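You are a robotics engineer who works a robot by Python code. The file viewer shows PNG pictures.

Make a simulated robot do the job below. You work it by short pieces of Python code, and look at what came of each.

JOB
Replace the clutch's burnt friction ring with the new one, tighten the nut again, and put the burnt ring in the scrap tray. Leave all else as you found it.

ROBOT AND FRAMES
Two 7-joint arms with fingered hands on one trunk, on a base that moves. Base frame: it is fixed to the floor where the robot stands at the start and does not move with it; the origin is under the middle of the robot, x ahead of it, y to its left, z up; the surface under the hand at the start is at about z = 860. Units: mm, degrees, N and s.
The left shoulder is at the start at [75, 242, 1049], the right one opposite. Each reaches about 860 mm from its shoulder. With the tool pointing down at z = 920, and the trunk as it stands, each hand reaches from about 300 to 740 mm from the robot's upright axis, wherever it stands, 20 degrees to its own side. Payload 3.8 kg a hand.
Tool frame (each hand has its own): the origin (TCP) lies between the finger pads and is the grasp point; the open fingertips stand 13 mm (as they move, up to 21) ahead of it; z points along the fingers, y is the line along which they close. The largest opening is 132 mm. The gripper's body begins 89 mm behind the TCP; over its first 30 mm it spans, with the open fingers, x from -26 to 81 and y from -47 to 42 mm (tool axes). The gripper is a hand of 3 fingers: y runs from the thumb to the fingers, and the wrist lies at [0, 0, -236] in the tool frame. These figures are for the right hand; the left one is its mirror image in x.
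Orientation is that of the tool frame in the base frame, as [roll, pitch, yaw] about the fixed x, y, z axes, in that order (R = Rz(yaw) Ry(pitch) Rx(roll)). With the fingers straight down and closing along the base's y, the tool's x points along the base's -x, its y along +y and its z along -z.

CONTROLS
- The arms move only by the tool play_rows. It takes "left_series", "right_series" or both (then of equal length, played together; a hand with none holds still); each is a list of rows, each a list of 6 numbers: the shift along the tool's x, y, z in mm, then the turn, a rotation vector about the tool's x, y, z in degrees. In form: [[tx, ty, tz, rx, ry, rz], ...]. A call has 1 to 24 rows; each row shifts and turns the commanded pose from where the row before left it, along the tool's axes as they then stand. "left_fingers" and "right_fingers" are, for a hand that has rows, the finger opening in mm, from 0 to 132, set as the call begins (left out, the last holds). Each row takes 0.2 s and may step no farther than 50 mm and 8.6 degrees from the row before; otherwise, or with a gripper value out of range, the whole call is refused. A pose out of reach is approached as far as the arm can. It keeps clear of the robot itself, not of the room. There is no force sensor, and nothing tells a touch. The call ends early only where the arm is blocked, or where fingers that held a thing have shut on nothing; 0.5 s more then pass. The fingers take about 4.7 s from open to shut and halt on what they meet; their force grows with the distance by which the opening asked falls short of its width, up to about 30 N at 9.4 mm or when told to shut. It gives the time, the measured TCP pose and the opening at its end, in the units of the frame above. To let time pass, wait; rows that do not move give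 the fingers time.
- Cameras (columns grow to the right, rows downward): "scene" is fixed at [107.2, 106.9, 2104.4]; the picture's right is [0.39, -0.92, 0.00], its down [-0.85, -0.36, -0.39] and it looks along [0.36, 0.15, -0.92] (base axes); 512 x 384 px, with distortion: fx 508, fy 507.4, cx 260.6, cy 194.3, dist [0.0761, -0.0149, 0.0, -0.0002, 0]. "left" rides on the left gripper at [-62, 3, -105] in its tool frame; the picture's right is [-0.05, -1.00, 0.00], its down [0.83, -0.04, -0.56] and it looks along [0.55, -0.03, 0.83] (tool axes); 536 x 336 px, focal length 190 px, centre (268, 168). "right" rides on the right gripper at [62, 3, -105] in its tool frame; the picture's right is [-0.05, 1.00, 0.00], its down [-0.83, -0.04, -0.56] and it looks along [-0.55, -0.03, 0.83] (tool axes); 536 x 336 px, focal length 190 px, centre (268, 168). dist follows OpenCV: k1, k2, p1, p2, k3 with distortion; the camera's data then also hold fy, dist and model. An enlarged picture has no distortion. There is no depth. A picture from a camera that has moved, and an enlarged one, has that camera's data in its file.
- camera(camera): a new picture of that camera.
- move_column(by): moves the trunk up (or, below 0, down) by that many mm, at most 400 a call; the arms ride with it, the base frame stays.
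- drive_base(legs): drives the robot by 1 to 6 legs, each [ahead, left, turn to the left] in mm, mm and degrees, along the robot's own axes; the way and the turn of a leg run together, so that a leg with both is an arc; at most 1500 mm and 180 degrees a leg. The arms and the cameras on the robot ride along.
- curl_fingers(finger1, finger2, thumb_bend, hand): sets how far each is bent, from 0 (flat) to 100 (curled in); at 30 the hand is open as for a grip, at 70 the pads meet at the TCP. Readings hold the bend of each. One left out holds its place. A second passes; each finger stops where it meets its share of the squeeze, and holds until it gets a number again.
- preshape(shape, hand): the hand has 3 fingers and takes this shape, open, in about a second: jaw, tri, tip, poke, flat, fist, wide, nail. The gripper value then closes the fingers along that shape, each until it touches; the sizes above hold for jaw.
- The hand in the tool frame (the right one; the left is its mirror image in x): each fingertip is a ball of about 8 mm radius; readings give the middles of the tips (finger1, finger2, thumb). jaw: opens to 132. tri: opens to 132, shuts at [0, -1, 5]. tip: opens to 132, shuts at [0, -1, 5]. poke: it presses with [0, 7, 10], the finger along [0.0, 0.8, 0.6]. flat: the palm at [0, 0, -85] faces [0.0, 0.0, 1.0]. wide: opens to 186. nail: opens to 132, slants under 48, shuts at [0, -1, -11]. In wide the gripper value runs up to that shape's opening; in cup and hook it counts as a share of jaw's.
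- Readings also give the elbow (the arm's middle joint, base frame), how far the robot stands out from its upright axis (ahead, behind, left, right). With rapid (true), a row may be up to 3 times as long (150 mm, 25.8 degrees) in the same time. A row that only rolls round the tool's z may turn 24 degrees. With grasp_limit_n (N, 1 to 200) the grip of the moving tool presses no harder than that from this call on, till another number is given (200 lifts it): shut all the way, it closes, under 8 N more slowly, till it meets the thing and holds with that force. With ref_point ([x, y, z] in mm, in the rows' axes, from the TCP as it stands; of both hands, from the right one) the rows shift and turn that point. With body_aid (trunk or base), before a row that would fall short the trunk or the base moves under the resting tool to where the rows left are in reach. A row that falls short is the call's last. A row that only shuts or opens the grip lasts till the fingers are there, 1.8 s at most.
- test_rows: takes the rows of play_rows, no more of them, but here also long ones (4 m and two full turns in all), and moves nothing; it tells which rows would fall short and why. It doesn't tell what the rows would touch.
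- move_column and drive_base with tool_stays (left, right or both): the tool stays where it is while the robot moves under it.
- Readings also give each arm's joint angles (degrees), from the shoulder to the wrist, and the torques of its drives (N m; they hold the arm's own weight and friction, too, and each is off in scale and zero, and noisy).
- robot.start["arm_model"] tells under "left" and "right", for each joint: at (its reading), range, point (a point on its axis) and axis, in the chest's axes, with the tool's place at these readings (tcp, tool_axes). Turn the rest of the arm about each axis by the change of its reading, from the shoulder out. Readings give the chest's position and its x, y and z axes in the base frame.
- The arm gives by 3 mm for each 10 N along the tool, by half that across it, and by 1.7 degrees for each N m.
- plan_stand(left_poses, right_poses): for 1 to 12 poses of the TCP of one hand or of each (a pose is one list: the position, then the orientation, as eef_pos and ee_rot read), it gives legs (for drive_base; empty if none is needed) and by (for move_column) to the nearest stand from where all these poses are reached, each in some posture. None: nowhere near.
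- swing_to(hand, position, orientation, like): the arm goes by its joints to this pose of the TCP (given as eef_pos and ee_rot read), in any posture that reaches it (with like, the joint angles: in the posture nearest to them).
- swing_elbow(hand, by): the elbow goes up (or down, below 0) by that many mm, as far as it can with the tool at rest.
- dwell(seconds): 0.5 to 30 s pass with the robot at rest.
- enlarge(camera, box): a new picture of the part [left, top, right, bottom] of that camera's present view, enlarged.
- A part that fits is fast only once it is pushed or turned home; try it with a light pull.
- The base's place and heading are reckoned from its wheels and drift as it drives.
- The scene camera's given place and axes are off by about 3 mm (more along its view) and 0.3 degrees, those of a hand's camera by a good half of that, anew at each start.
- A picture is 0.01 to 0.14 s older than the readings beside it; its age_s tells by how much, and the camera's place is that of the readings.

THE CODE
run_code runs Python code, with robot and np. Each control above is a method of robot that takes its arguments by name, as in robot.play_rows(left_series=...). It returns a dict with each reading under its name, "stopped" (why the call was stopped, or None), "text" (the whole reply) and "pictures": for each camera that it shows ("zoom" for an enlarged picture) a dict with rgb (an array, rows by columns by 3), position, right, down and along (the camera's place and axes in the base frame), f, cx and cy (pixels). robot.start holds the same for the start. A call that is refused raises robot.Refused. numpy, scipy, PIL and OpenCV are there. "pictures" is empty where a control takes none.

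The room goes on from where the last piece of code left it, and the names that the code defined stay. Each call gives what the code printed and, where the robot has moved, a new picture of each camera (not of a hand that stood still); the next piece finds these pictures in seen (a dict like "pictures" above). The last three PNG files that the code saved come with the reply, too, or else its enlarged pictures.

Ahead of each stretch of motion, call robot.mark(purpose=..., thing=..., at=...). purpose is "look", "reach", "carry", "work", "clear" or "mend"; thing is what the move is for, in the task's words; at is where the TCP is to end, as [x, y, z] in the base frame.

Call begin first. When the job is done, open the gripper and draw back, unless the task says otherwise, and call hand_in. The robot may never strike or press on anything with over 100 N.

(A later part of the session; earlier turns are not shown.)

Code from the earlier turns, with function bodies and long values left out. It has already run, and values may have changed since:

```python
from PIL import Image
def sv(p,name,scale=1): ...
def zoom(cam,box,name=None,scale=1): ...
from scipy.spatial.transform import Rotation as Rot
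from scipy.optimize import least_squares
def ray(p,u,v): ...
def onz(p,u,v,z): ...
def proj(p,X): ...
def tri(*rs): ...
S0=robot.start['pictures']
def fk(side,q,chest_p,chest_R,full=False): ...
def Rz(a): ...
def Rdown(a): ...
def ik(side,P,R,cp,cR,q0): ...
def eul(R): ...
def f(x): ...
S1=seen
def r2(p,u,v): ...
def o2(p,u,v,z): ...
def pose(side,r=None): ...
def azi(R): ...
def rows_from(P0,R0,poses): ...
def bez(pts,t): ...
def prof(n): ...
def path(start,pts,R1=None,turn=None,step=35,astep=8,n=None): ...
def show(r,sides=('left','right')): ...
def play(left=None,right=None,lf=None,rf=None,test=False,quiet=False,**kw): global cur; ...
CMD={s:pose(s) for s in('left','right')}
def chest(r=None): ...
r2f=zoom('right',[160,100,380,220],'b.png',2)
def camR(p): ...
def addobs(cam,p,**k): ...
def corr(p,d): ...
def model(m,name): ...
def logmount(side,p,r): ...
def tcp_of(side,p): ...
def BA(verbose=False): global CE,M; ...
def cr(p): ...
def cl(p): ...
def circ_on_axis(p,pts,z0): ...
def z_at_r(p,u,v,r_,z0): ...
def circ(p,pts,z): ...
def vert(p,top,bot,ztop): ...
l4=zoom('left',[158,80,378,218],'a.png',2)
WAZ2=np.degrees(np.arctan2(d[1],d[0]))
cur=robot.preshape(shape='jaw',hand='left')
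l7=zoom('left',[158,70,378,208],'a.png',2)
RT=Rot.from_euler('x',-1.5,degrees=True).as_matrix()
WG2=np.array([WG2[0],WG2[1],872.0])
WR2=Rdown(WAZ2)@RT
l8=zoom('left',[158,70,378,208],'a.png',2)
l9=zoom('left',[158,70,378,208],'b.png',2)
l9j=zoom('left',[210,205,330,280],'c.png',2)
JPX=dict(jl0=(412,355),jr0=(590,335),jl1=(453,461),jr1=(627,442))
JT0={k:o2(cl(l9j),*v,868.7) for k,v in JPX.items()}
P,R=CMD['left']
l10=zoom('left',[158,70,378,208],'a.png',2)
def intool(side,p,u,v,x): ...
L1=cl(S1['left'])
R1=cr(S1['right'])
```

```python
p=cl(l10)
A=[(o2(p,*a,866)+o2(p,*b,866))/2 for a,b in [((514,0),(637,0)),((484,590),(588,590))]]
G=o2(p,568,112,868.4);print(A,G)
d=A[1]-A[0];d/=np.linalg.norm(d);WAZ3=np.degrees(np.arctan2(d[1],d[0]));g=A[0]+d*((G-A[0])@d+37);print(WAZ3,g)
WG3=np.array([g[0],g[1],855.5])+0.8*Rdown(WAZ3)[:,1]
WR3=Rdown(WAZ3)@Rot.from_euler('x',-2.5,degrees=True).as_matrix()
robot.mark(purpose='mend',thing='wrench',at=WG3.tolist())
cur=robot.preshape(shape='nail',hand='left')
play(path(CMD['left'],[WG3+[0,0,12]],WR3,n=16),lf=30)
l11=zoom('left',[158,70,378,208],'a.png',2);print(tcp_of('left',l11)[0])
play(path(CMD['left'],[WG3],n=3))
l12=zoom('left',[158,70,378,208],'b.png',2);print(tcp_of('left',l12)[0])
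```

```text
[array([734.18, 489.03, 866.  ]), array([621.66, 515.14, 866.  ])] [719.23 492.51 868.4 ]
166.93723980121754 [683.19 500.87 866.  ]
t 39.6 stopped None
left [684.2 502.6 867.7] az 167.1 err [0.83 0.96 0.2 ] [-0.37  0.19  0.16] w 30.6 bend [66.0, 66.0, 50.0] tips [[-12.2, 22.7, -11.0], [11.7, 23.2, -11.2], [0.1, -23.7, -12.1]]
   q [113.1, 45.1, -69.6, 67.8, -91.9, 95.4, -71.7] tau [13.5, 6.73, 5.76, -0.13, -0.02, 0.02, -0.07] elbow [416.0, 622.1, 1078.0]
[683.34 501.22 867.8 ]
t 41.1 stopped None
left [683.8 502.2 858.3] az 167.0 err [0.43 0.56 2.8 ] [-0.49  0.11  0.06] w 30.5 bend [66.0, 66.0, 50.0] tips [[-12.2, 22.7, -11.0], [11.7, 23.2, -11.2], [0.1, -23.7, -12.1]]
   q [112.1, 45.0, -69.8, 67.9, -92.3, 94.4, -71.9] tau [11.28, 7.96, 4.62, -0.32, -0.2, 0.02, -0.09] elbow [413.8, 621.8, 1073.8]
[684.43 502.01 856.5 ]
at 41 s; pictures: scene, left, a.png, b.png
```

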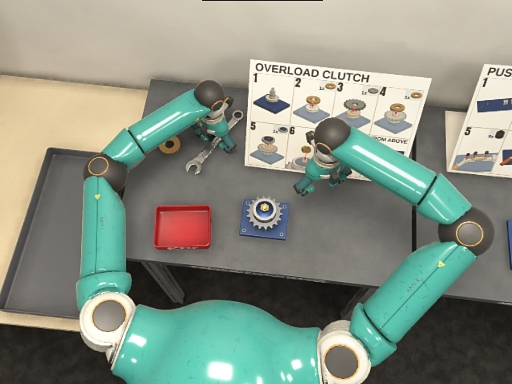

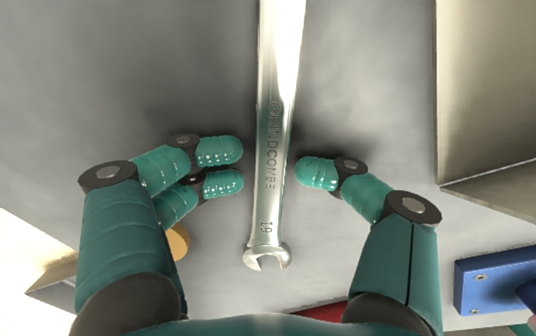

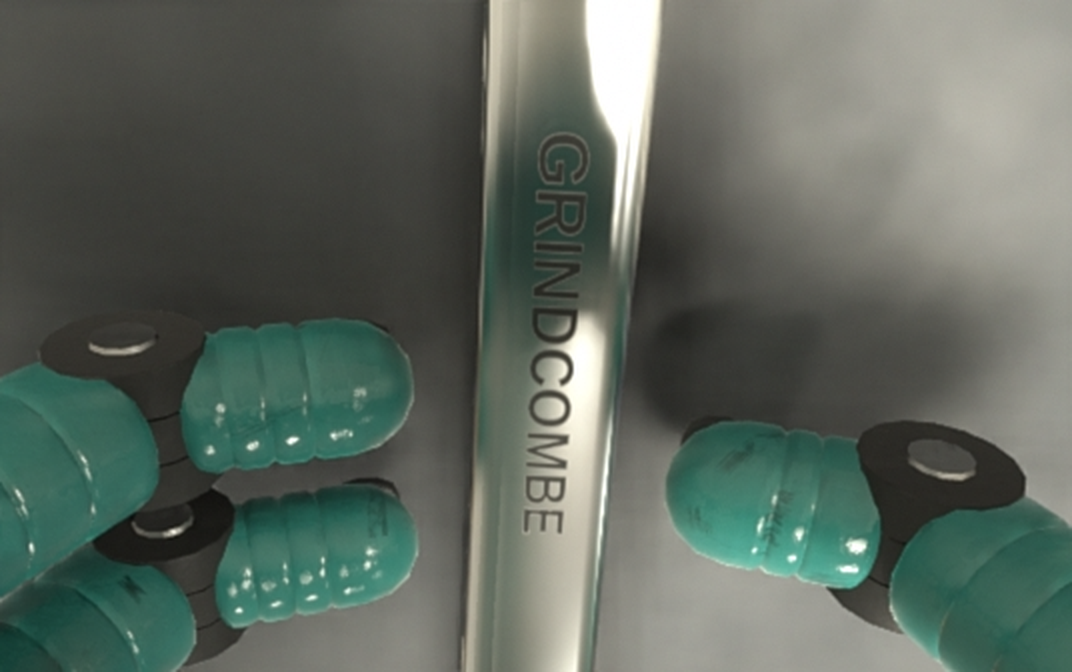

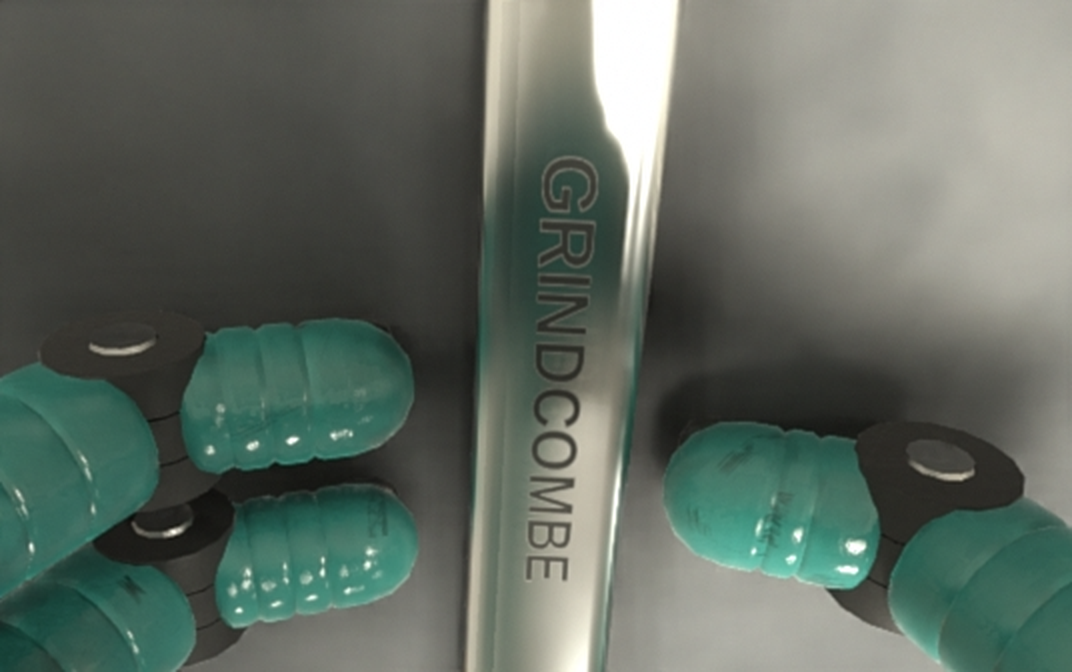

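```python
P,R=CMD['left']
play([(P+[0,0,-.5],R)]*2,lf=0,grasp_limit_n=8)
l13=zoom('left',[158,70,378,208],'a.png',2);print(tcp_of('left',l13)[0])
play([(P+[0,0,z],R) for z in (3,8,14)])
l14=zoom('left',[158,70,378,208],'b.png',2);print(tcp_of('left',l14)[0])
```

```text
t 42.7 stopped None
left [683.2 503.9 855.6] az 167.0 err [-0.17  2.26  0.6 ] [-0.29  0.07  0.06] w 15.6 bend [72.0, 72.0, 54.0] tips [[-11.6, 13.1, -10.7], [11.8, 14.3, -10.9], [-0.5, -17.6, -12.9]]
   q [112.1, 45.0, -69.8, 68.0, -92.4, 94.4, -71.7] tau [12.05, 6.55, 4.9, -0.03, 0.01, 0.05, -0.07] elbow [413.8, 621.8, 1073.8]
[685.03 502.42 856.36]
t 43.8 stopped None
left [683.  504.2 869.6] az 167.0 err [-0.37  2.56  0.1 ] [-0.31 -0.03  0.06] w 13.3 bend [72.0, 72.0, 54.0] tips [[-11.6, 13.1, -10.7], [11.8, 14.3, -10.9], [0.2, -16.9, -11.6]]
   q [113.2, 45.3, -69.5, 67.9, -91.9, 95.6, -71.8] tau [13.66, 8.03, 6.4, -0.32, 0.05, 0.12, -0.16] elbow [412.7, 624.2, 1079.3]
[682.27 501.23 868.9 ]
at 44 s; pictures: scene, left, a.png, b.png
```

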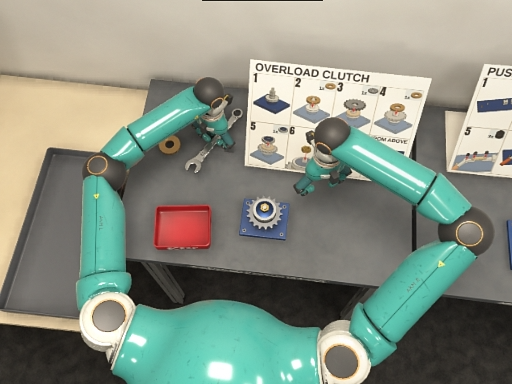

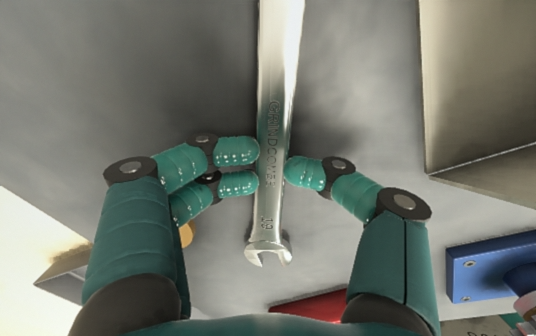

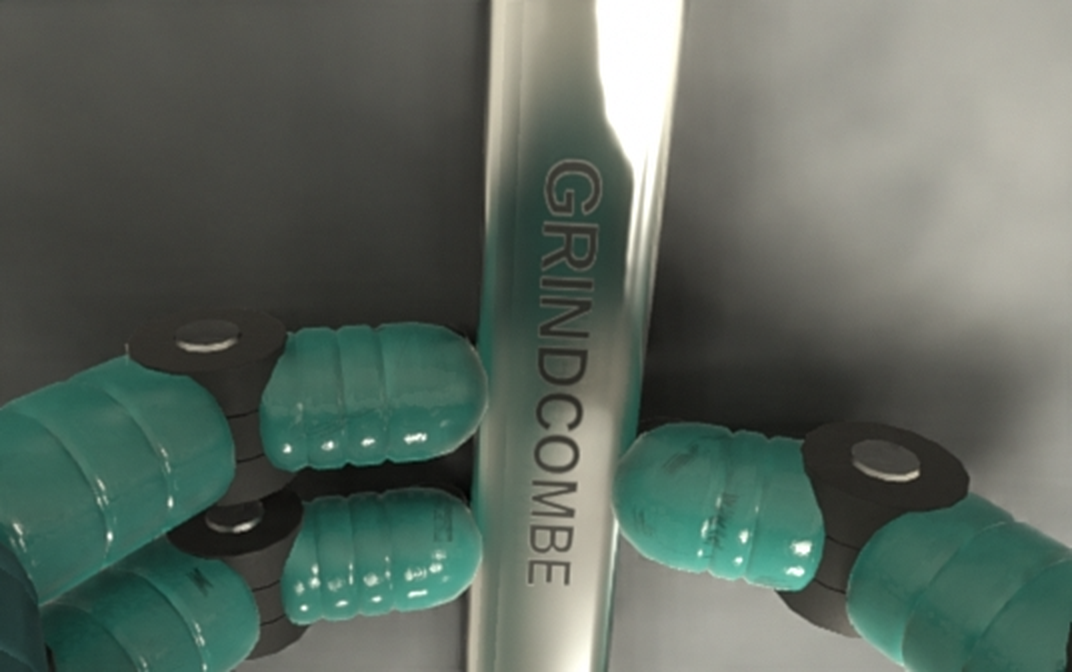

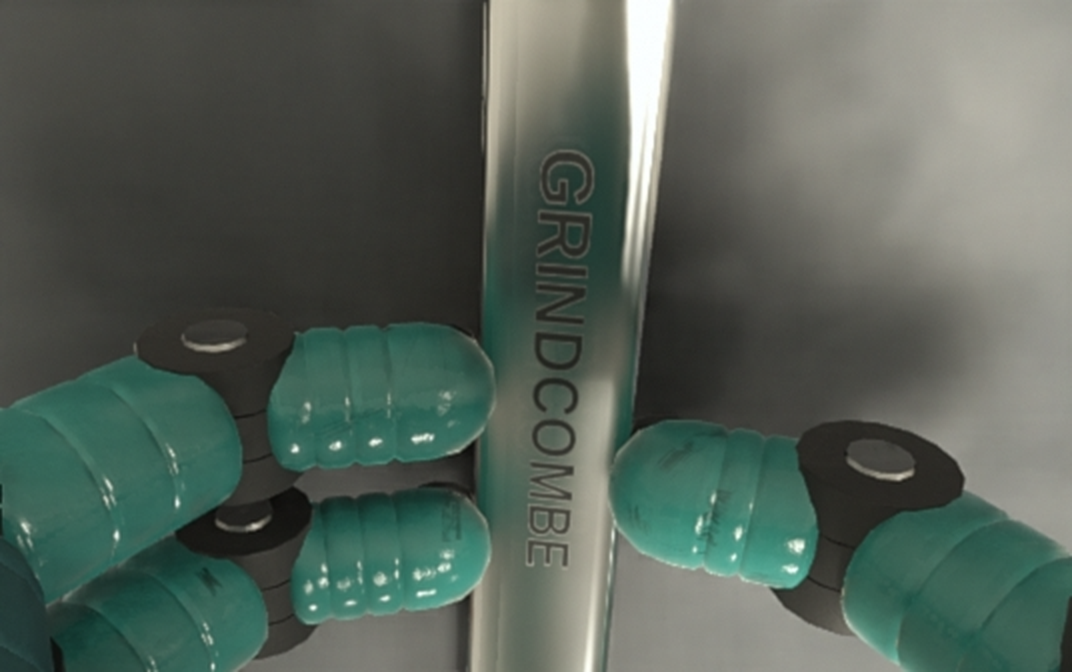

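```python
TC=[onz(L1,u,v,885) for u,v in [(458,29),(345,41),(339,118),(428,113)]];print(np.array(TC))
tl=TC[1]-TC[0];tl/=np.linalg.norm(tl);ts=np.array([-tl[1],tl[0],0]);TAZ=np.degrees(np.arctan2(ts[1],ts[0]))%360;print(tl,ts,TAZ)
TP=TC[0]+40*tl+78*ts;TP[2]=890
Rt=Rdown(TAZ)@Rot.from_euler('x',-3,degrees=True).as_matrix()
P,R=CMD['left']
n=18;ss=prof(n);ss=(1-np.cos(np.pi*np.arange(1,n+1)/n))/2
pl=[]
for s in ss:
    Q=P+(TP-P)*s;Q[2]=P[2]+(903-P[2])*np.sin(min(1,s/0.22)**.7*np.pi/2) if s<0.85 else 903-(903-893)*((s-.85)/.15)**2
    pl.append((Q,Rz((TAZ-WAZ3)*s)@R))
print(np.array([q[0] for q in pl]))
t=play(pl,test=True)
```

```text
[[500.95 420.87 885.  ]
 [439.2  557.08 885.  ]
 [340.44 507.34 885.  ]
 [397.49 370.98 885.  ]]
[-0.41  0.91  0.  ] [-0.91 -0.41  0.  ] 204.3869596507092
[[681.32 501.06 874.47]
 [675.23 499.34 882.26]
 [665.28 496.52 890.65]
 [651.79 492.69 897.86]
 [635.15 487.97 902.24]
 [615.87 482.51 903.  ]
 [594.55 476.46 903.  ]
 [571.82 470.02 903.  ]
 [548.38 463.37 903.  ]
 [524.94 456.73 903.  ]
 [502.21 450.28 903.  ]
 [480.89 444.24 903.  ]
 [461.61 438.77 903.  ]
 [444.98 434.05 902.52]
 [431.48 430.23 899.94]
 [421.54 427.41 896.62]
 [415.45 425.68 893.99]
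 [413.4  425.1  893.  ]]
every row is in reach
left fingertips at the last pose, as now bent (base frame): [[419.0, 443.0, 905.0], [397.0, 433.0, 905.0], [421.0, 410.0, 905.0]]
at 44 s; pictures: scene
```

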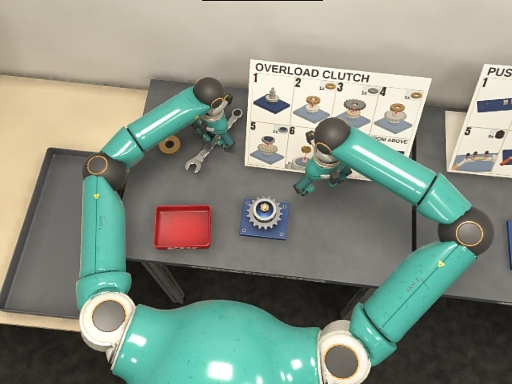

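```python
robot.mark(purpose='carry',thing='wrench (onto the scrap tray rims for a deep grip)',at=[float(TP[0]),float(TP[1]),882])
pl+= [(np.array([TP[0],TP[1],z]),pl[-1][1]) for z in (888,884,882)]
play(pl)
l15=zoom('left',[158,70,378,208],'a.png',2);print(tcp_of('left',l15)[0])
s4=zoom('scene',[120,160,280,290],'b.png',2)
```

```text
t 48.4 stopped None
left [414.1 424.5 888.2] az -155.4 err [ 0.7 -0.6  6.2] [-0.23 -0.22  0.21] w 14.0 bend [72.0, 72.0, 54.0] tips [[-12.8, 13.3, -12.2], [11.4, 13.6, -11.6], [0.3, -18.2, -13.5]]
   q [110.5, 65.0, -63.2, 135.5, -78.1, 95.4, 14.7] tau [4.74, 4.1, 1.27, -0.13, -0.17, -0.24, -0.12] elbow [340.3, 706.7, 1102.8]
[415.02 425.57 888.8 ]
at 48 s; pictures: scene, left, a.png, b.png
```

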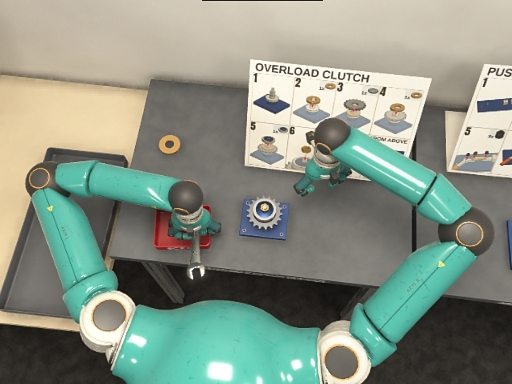

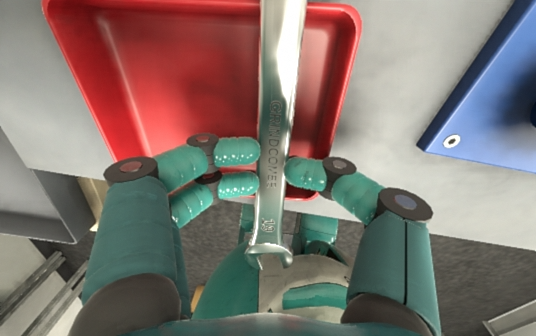

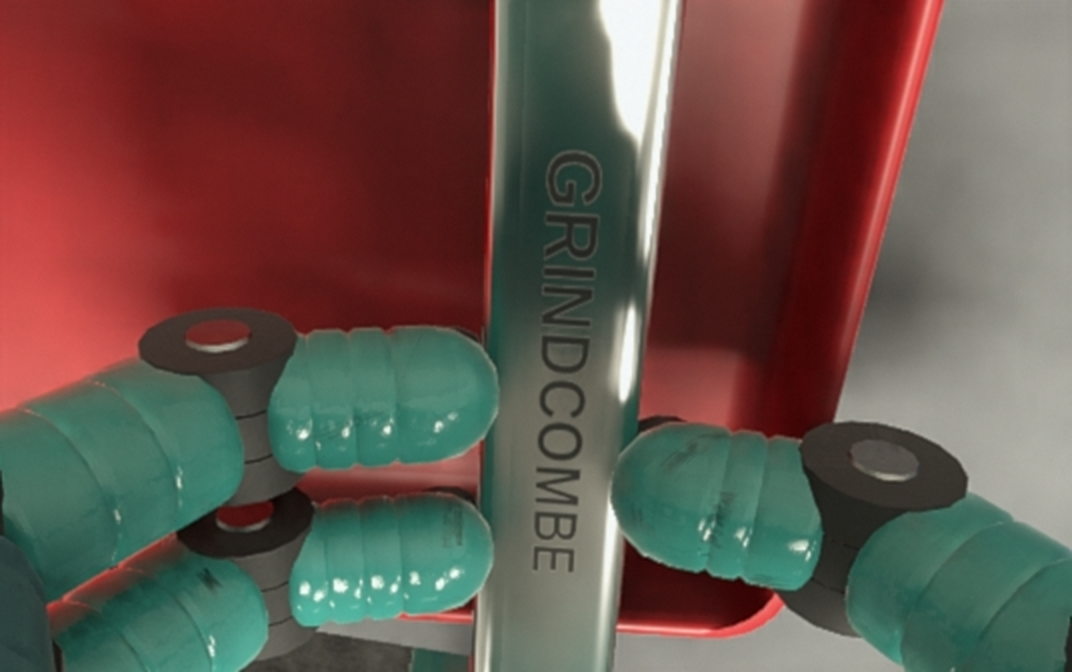

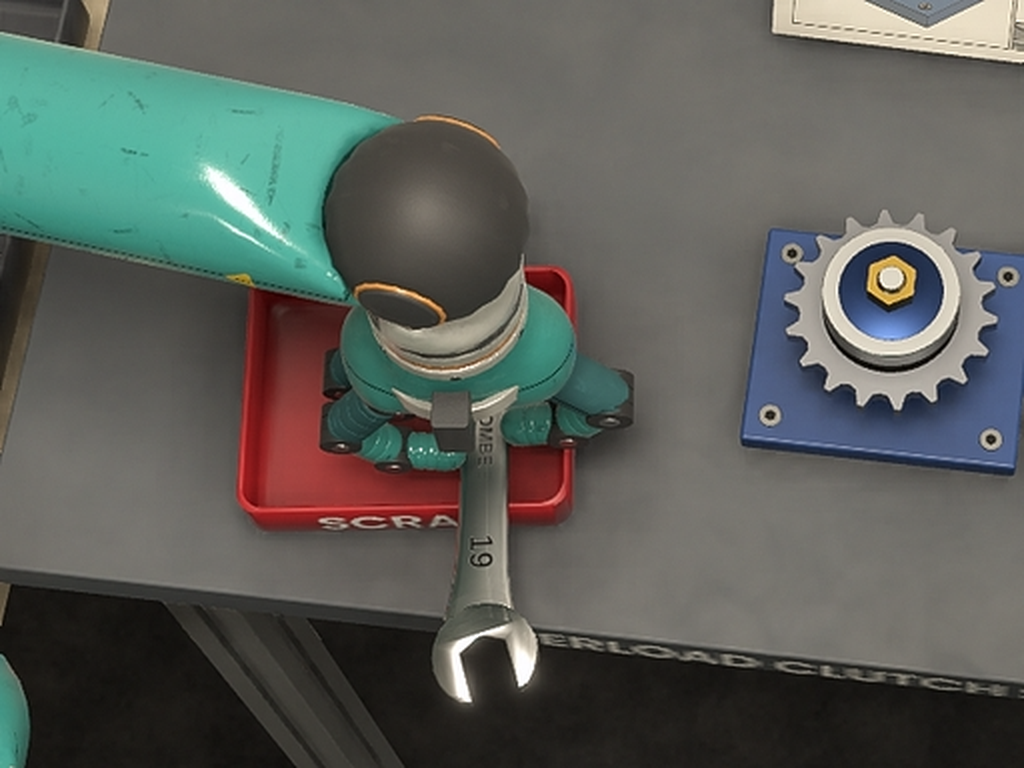

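```python
robot.mark(purpose='reach',thing='wrench',at=[float(TP[0]-39*ts[0]),float(TP[1]-39*ts[1]),898])
P,R=CMD['left']
play([(np.array([P[0],P[1],z]),R) for z in (886,888.5,889)],lf=30,quiet=True)
WR4=Rdown(TAZ)@RT
Q=P-39*ts
play(path(CMD['left'],[[P[0],P[1],910],[Q[0],Q[1],919]],WR4,n=4),quiet=True)
cur=robot.preshape(shape='jaw',hand='left')
play([CMD['left']],lf=30)
l16=zoom('left',[138,40,398,260],'a.png',2);print(tcp_of('left',l16)[0])
l16b=zoom('left',[158,70,378,208],'b.png',2)
```

```text
t 54.3 stopped None
left [449.4 442.6 919.1] az -155.5 err [0.48 1.4  0.1 ] [-0.01 -0.22  0.11] w 28.4 bend [62.0, 62.0, 61.0] tips [[-12.9, 22.3, 5.1], [11.4, 21.5, 4.5], [0.0, -23.5, 3.8]]
   q [112.1, 66.5, -60.6, 127.6, -75.8, 98.2, 6.4] tau [8.83, 5.35, 5.37, -1.0, 0.03, 0.05, -0.04] elbow [333.9, 711.2, 1116.3]
[449.97 441.77 918.46]
at 54 s; pictures: scene, left, a.png, b.png
```

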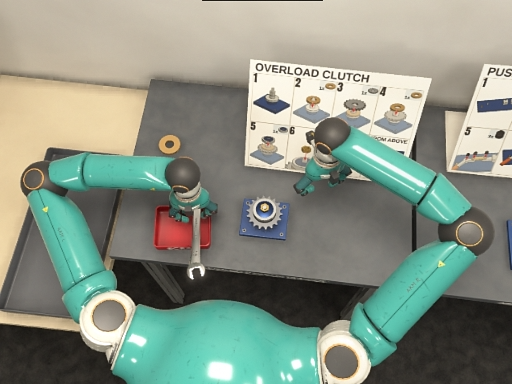

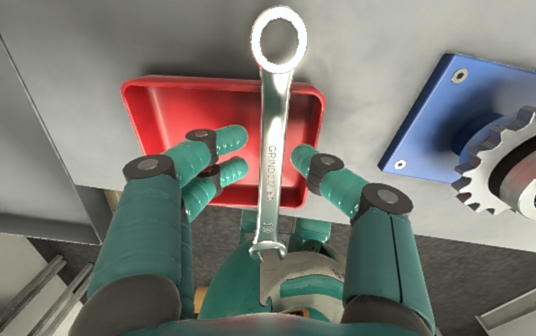

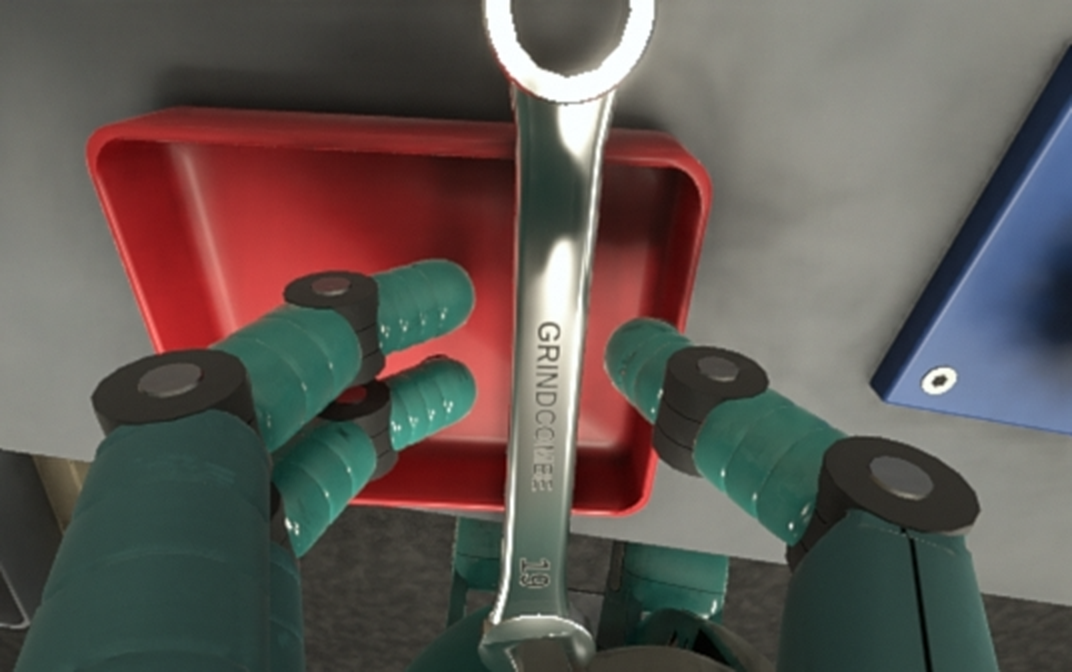

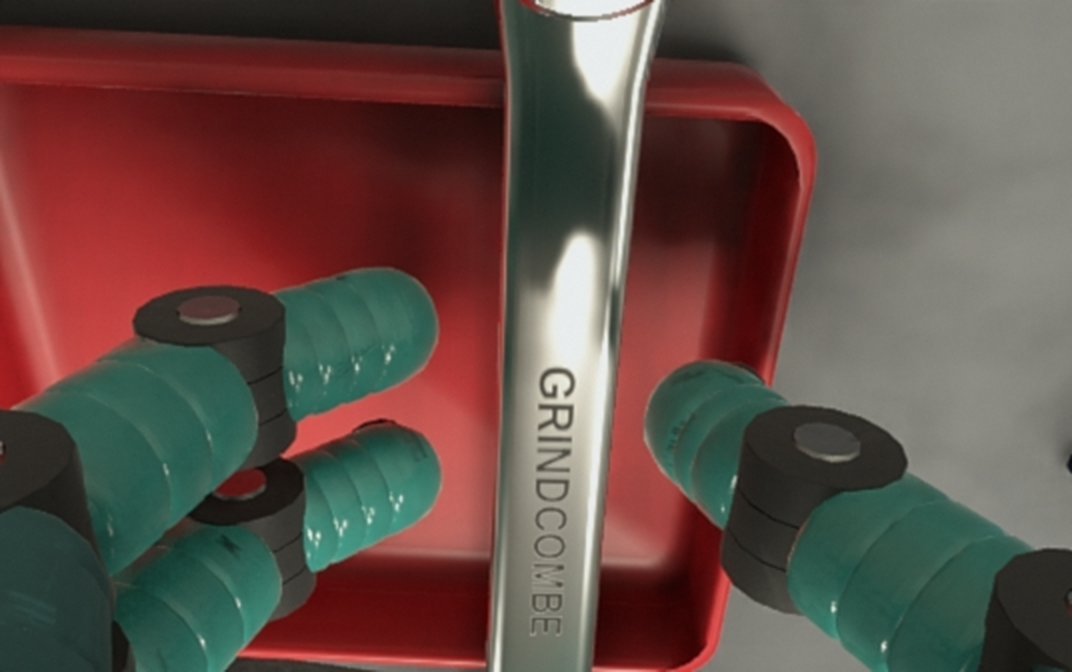

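```python
def textlen(p,a,b,z): return np.linalg.norm(o2(cl(p),*a,z)-o2(cl(p),*b,z))
TL=[textlen(l8,(551,161),(537,534),868.4),textlen(l7,(556,137),(542,495),868.4),textlen(l12,(569,156),(547,582),868.4),textlen(l11,(564,132),(543,535),868.4)];print(TL)
TL=np.mean(TL)
zt=least_squares(lambda z:textlen(l16b,(557,367),(546,635),z[0])-TL,[897]).x[0];print('text z',zt)
print('text z (l15)',least_squares(lambda z:textlen(l15,(573,150),(554,573),z[0])-TL,[897]).x[0], tri(r2(cl(l15),573,150),r2(cl(l16b),557,367)),tri(r2(cl(l15),554,573),r2(cl(l16b),546,635)))
P,R=tcp_of('left',l16b);p=cl(l16b)
for a,b in [((505,150),(638,150)),((497,400),(614,400)),((487,650),(595,650))]:
    A=o2(p,*a,zt-2.5);B=o2(p,*b,zt-2.5);print((A+B)/2,R.T@((A+B)/2-P),np.linalg.norm(A-B))
print('back rim inner',R.T@(o2(p,450,103,891.5)-P),'right rim inner',R.T@(o2(p,770,300,891.5)-P))
print(proj(cl(l16),model(M,'FL'))*2)
```

```text
[np.float64(55.27029649547524), np.float64(55.53386630364906), np.float64(55.05605244528992), np.float64(55.52938512097393)]
text z 897.8910994536384
text z (l15) 898.3901468247128 (array([452.26, 440.72, 902.5 ]), [0.07, 0.07]) (array([406.82, 418.59, 905.46]), [0.01, 0.01])
[478.92 452.69 895.39] [-30.8   -2.53  23.12] 18.029368311198585
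[443.82 436.51 895.39] [ 7.85 -2.73 22.99] 18.57855570489179
[394.4  413.42 895.39] [62.4  -3.28 22.81] 20.696228698874528
back rim inner [-35.09  14.26  27.38] right rim inner [ -9.39 -34.41  26.27]
[[937.97 383.43]]
at 54 s; pictures: none, as the robot has not moved
```

```python
P,R=CMD['left']
WG4=P-1.8*Rdown(TAZ)[:,1];WG4[2]=898.3;WR4=Rz(0.4)@R
play(path(CMD['left'],[WG4+[0,0,10],WG4],WR4,n=4),quiet=True)
play([CMD['left']]*2,lf=0,grasp_limit_n=200)
l17=zoom('left',[158,70,378,208],'a.png',2);print(tcp_of('left',l17)[0])
l17j=zoom('left',[218,240,318,303],'j0.png',2)
play([(WG4+[0,0,z],WR4) for z in (3,9,17)])
l18=zoom('left',[158,70,378,208],'b.png',2);print(tcp_of('left',l18)[0])
l18j=zoom('left',[218,240,318,303],'j1.png',2)
def side(ps,name,scale=1):
    Image.fromarray(np.concatenate([p['rgb'] for p in ps],1).astype(np.uint8)).save(name)
import os;os.remove('j0.png');os.remove('j1.png')
side([l17j,l18j],'c.png')
```

```text
STOPPED t: 57.1
left_eef_pos: [449.8, 440.5, 898.2]
left_ee_rot: [178.8, 0.0, -155.1]
left_width: 2.0
left_shape: jaw
left_bend: [71.0, 70.0, 68.0]
left_fingertips: [[-11.7, 5.7, 5.0], [12.3, 6.5, 5.4], [0.3, -10.7, 3.8]]
left_joint angles: [110.7, 66.2, -63.2, 128.7, -78.6, 95.7, 7.2]
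left_joint torques: [9.03, 5.52, 5.43, -1.13, 0.0, 0.02, -0.08]
left_elbow: [334.8, 708.4, 1105.4]
right_eef_pos: [607.5, 180.0, 1006.5]
right_ee_rot: [180.0, 0.2, 50.1]
right_width: 33.1
right_shape: nail
right_bend: [65.0, 65.0, 49.0]
right_fingertips: [[12.2, 23.8, -10.3], [-12.0, 23.6, -10.8], [0.3, -24.9, -11.8]]
right_joint angles: [142.4, 71.7, -90.2, 106.5, 117.6, -91.6, 120.0]
right_joint torques: [10.4, 1.05, 4.27, -2.19, 0.03, 0.11, 0.04]
right_elbow: [531.1, -109.8, 1219.6]
left joints allow a turn about the tool's z of: [180.0, -170.0]
trunk travel left (down, up): [-362.0, 119.0]
robot x, y, heading: [118.8, 209.8, 16.2]
stands out: [547.0, 280.0, 487.0, 487.0]
chest position: [157.8, 216.2, 1061.4]
chest axes: [[0.8474, 0.248, -0.4695], [-0.2809, 0.9597, 0.0], [0.4506, 0.1319, 0.8829]]
stopped in row 2 (left hand): the held thing left the tool; the commanded pose is now the measured one
t 57.1 stopped stopped in row 2 (left hand): the held thing left the tool; the commanded pose is now the measured one
left [449.8 440.5 898.2] az -155.1 err [ 0.14  0.94 -0.1 ] [-0.27 -0.13  0.11] w 2.0 bend [71.0, 70.0, 68.0] tips [[-11.7, 5.7, 5.0], [12.3, 6.5, 5.4], [0.3, -10.7, 3.8]]
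   q [110.7, 66.2, -63.2, 128.7, -78.6, 95.7, 7.2] tau [9.03, 5.52, 5.43, -1.13, 0.0, 0.02, -0.08] elbow [334.8, 708.4, 1105.4]
[449.28 440.2  896.82]
t 59.1 stopped None
left [450.2 440.5 915.6] az -155.1 err [0.54 0.94 0.3 ] [-0.27 -0.13  0.11] w 0.1 bend [73.0, 73.0, 74.0] tips [[-11.7, -0.4, 2.5], [12.4, 1.1, 3.0], [-0.5, -0.8, 0.2]]
   q [112.5, 66.5, -61.8, 127.9, -76.0, 97.2, 7.0] tau [8.76, 4.9, 5.41, -1.18, -0.01, 0.07, -0.07] elbow [334.0, 707.3, 1114.7]
[449.27 440.45 915.82]
at 59 s; pictures: scene, left, a.png, b.png, c.png
```

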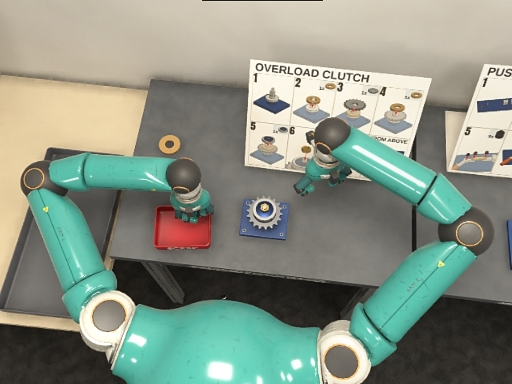

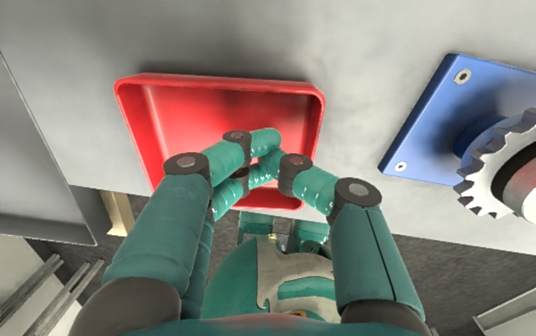

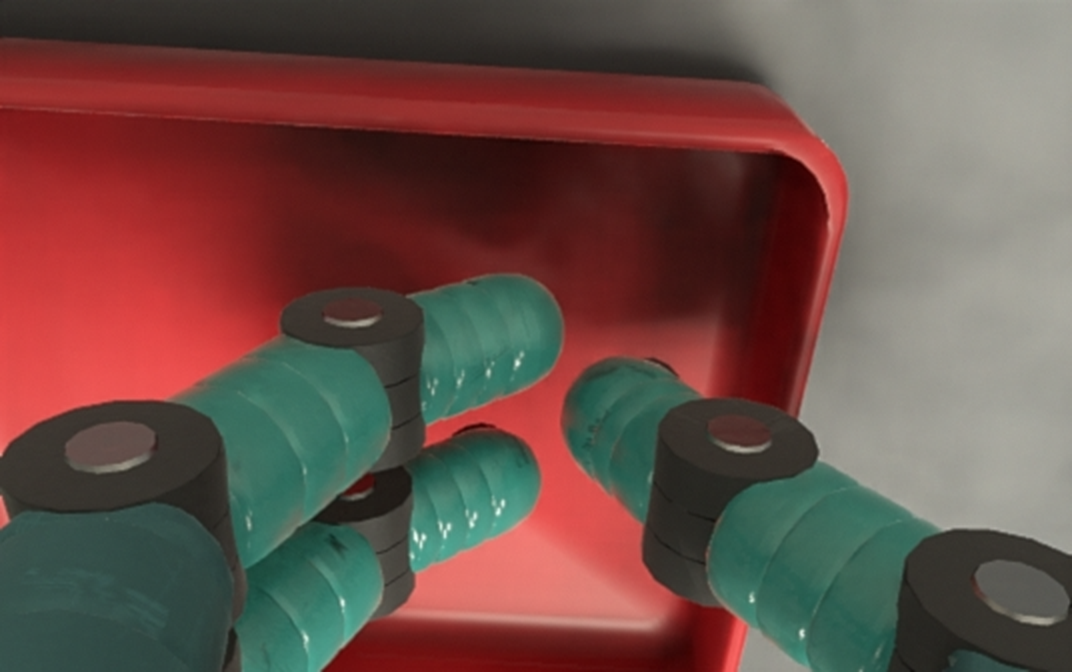

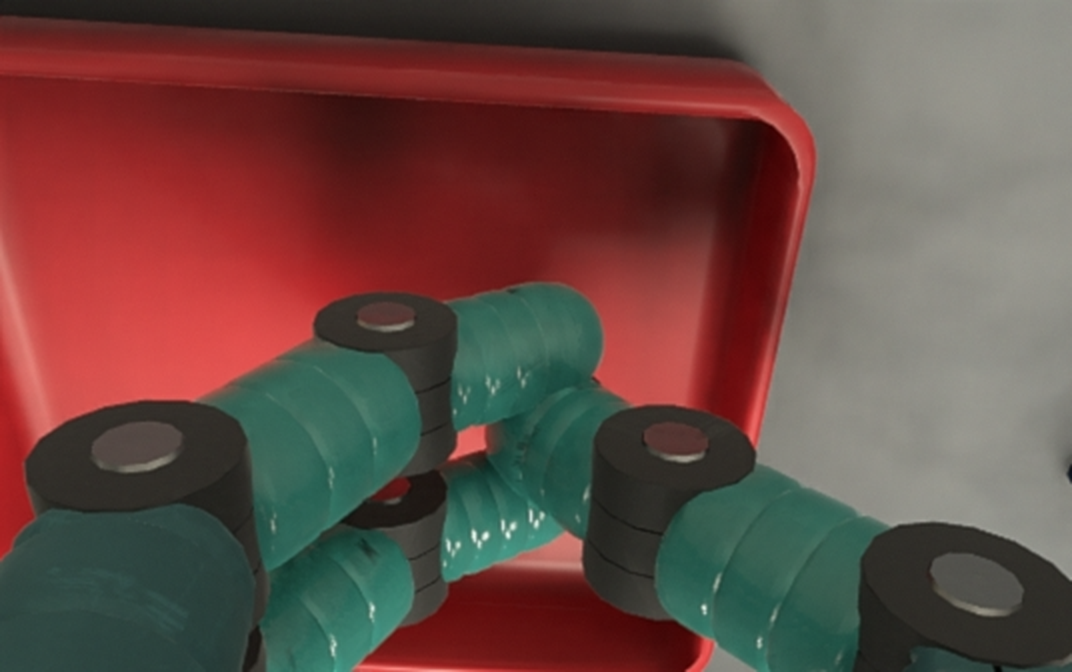

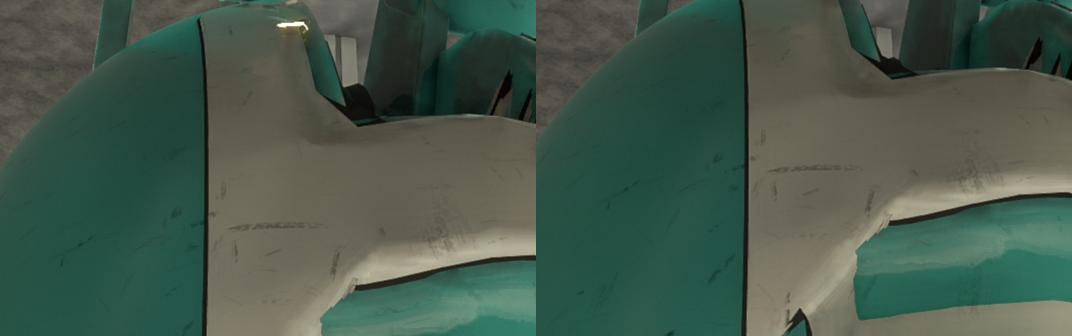

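```python
CMD['left']=((pose('left')[0]+tcp_of('left',l18)[0])/2,pose('left')[1])
f1=zoom('left',[228,200,338,270],'a.png',2)
sv(l17j,'b.png',2)
f2=zoom('scene',[130,250,310,384],'c.png',2)
```

```text
at 59 s; pictures: a.png, b.png, c.png
```

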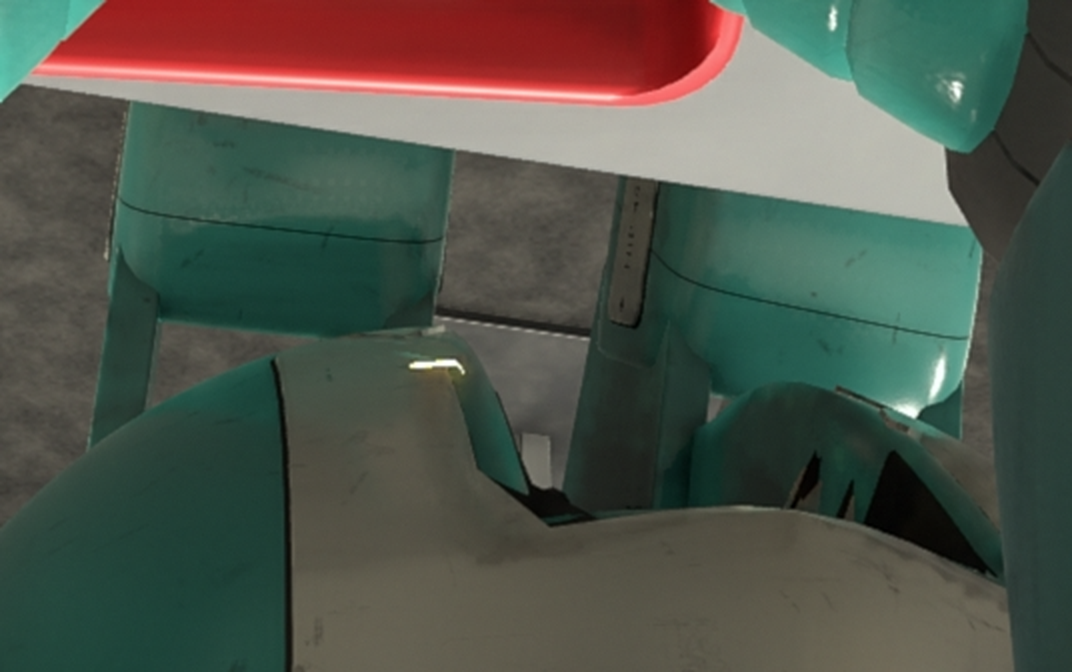

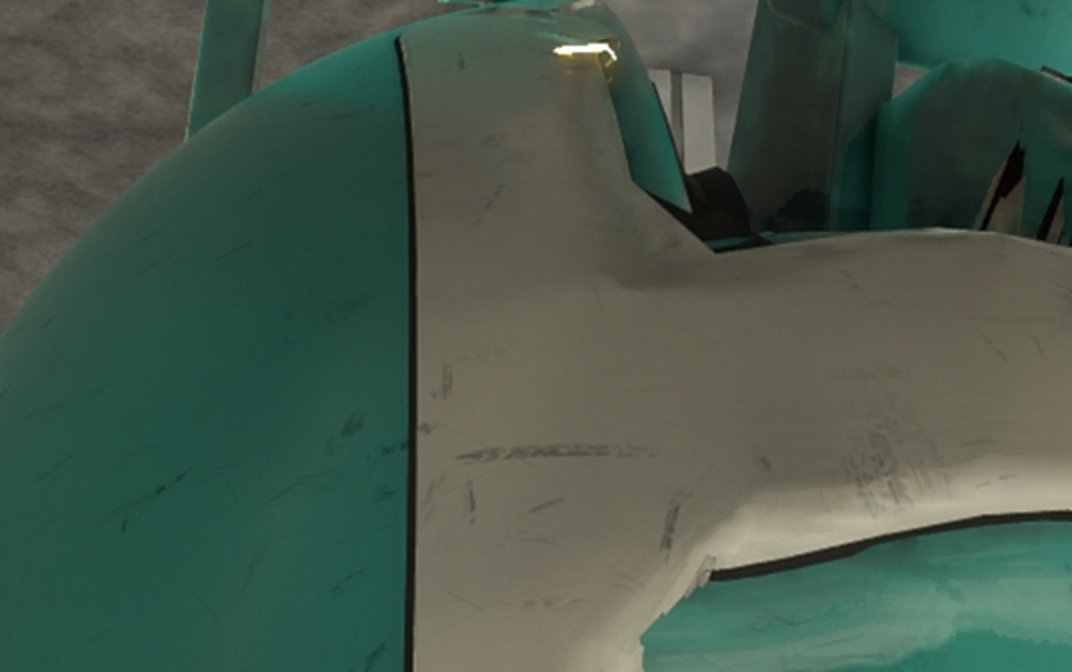

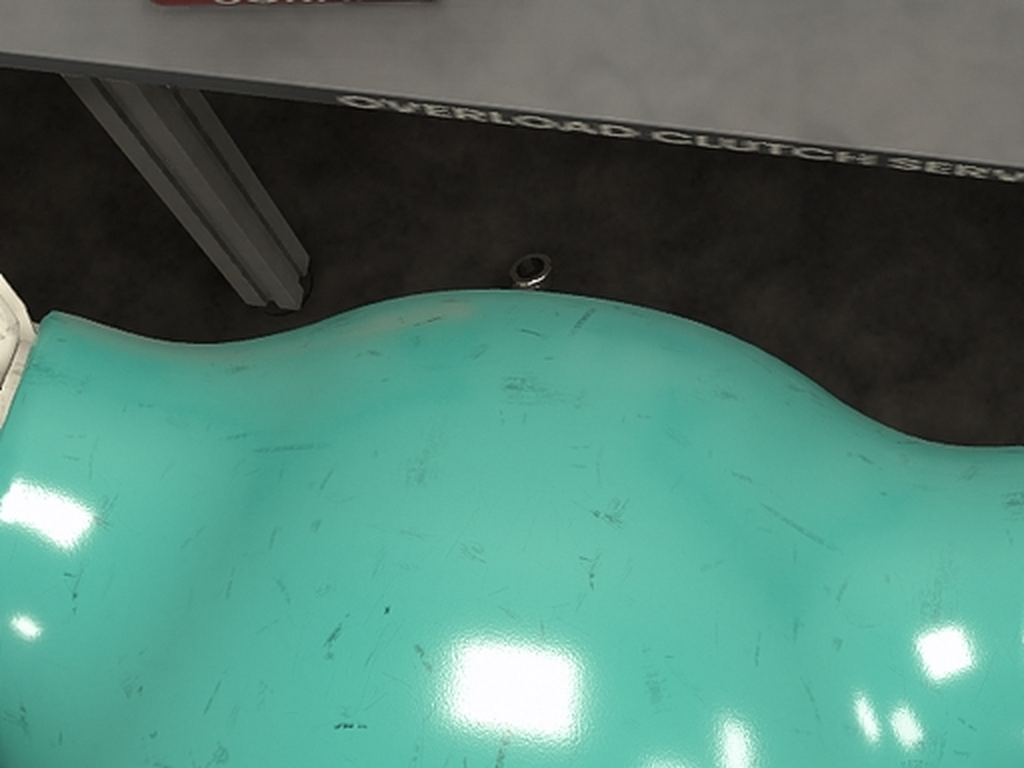

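```python
def tobot(X):
    x,y,h=cur['robot x, y, heading'];return Rz(-h)@(np.array(X)-[x,y,0])
W=o2(f2,531,269,12);print('ring end',W,tobot(W))
for n_,X in dict(leg=o2(f2,285,305,0),plate=o2(cr(r2f),268,632,10),p1=o2(cl(f1),440,313,10),p2=o2(cl(f1),590,335,10)).items(): print(n_,X,tobot(X))
rr=robot.camera(camera='right')['pictures']['right']
b1=zoom('right',[0,150,330,336],'a.png',2)
sv(S1['left'],'b.png',2);sv(S0['left'],'c.png',2)
print(robot.plan_stand(left_poses=[[320,365,-4]+eul(Rdown(204)),[320,365,100]+eul(Rdown(204))])['text'])
```

```text
ring end [449.2  416.88  12.  ] [375.06 106.68  12.  ]
leg [358.15 571.46   0.  ] [330.75 280.52   0.  ]
plate [-569.25 -421.31   10.  ] [-836.8  -414.09   10.  ]
p1 [-653.8  -153.39   10.  ] [-843.25 -133.22   10.  ]
p2 [-614.91 -280.37   10.  ] [-841.33 -266.01   10.  ]
legs: [[0.0, -150.0, 0.0]]
by: -300.0
at 59 s; pictures: scene, a.png, b.png, c.png
```

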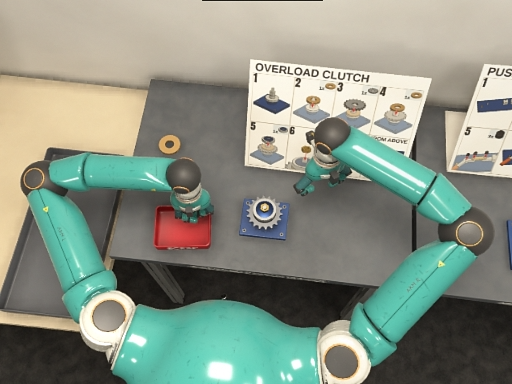

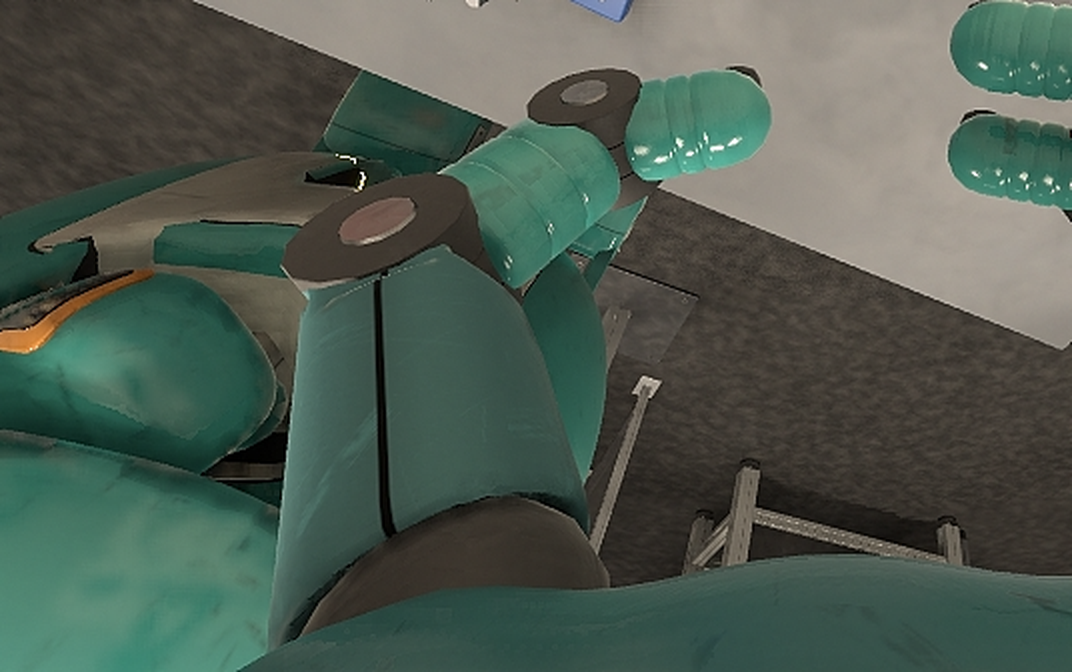

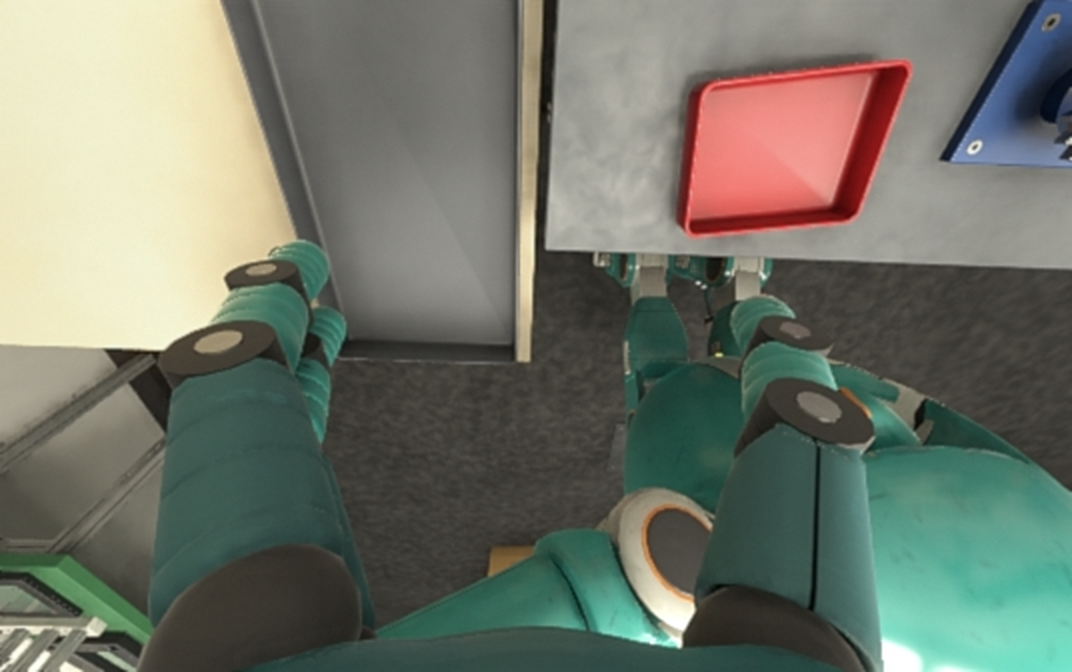

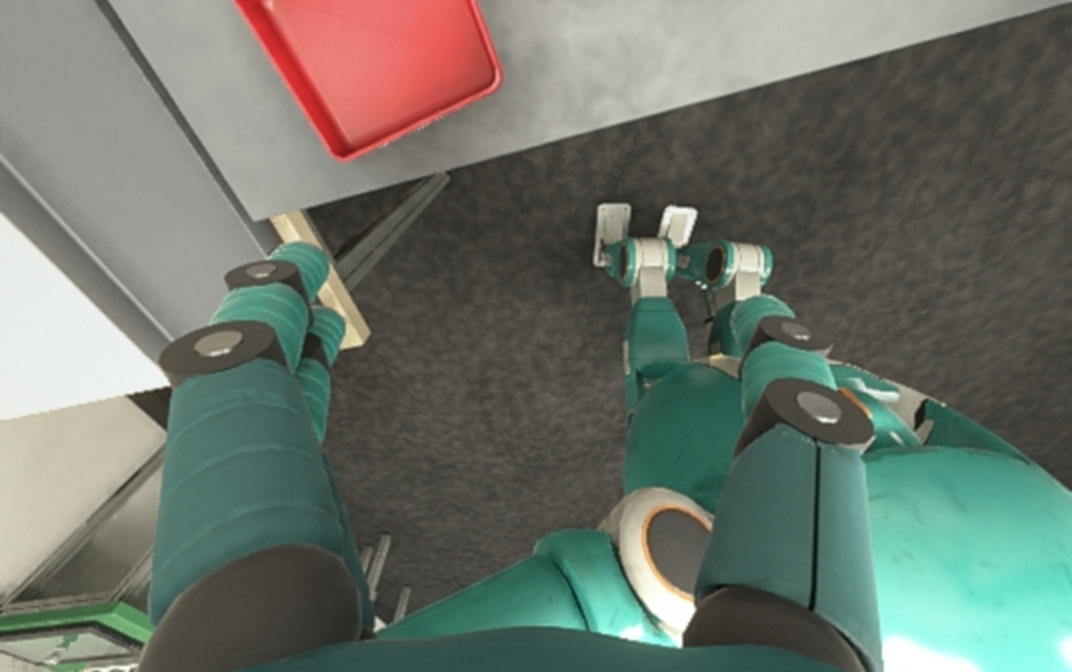

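```python
robot.mark(purpose='mend',thing='wrench (fallen on the floor)',at=[350,390,0])
cur=robot.drive_base(legs=[[-400,0,0]]);print(cur['text'])
f3=zoom('scene',[170,275,280,360],'a.png',2)
```

```text
t: 62.2
left_eef_pos: [57.5, 328.3, 915.0]
left_ee_rot: [178.7, 0.1, -154.7]
left_width: 0.1
left_shape: jaw
left_bend: [74.0, 74.0, 73.0]
left_fingertips: [[-11.7, -0.4, 2.5], [11.2, 0.2, 3.3], [0.2, -2.2, 0.0]]
left_joint angles: [112.5, 66.5, -61.9, 127.9, -76.1, 97.2, 7.1]
left_joint torques: [8.71, 4.95, 5.54, -1.2, 0.04, 0.03, -0.09]
left_elbow: [-61.3, 595.6, 1113.6]
right_eef_pos: [220.5, 69.1, 1006.1]
right_ee_rot: [-180.0, 0.2, 50.6]
right_width: 33.1
right_shape: nail
right_bend: [65.0, 65.0, 49.0]
right_fingertips: [[12.2, 23.8, -10.3], [-12.0, 23.6, -10.8], [0.3, -24.9, -11.8]]
right_joint angles: [142.4, 71.7, -90.2, 106.5, 117.6, -91.6, 120.0]
right_joint torques: [10.58, 0.27, 4.21, -2.38, 0.05, -0.03, -0.03]
right_elbow: [146.3, -220.0, 1221.6]
trunk travel left (down, up): [-362.0, 119.0]
robot x, y, heading: [-275.0, 91.8, 16.7]
stands out: [547.0, 280.0, 487.0, 487.0]
chest position: [-231.7, 102.8, 1060.9]
chest axes: [[0.845, 0.2558, -0.4697], [-0.2897, 0.9571, 0.0], [0.4495, 0.1361, 0.8828]]
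at 62 s; pictures: scene, right, left, a.png
```

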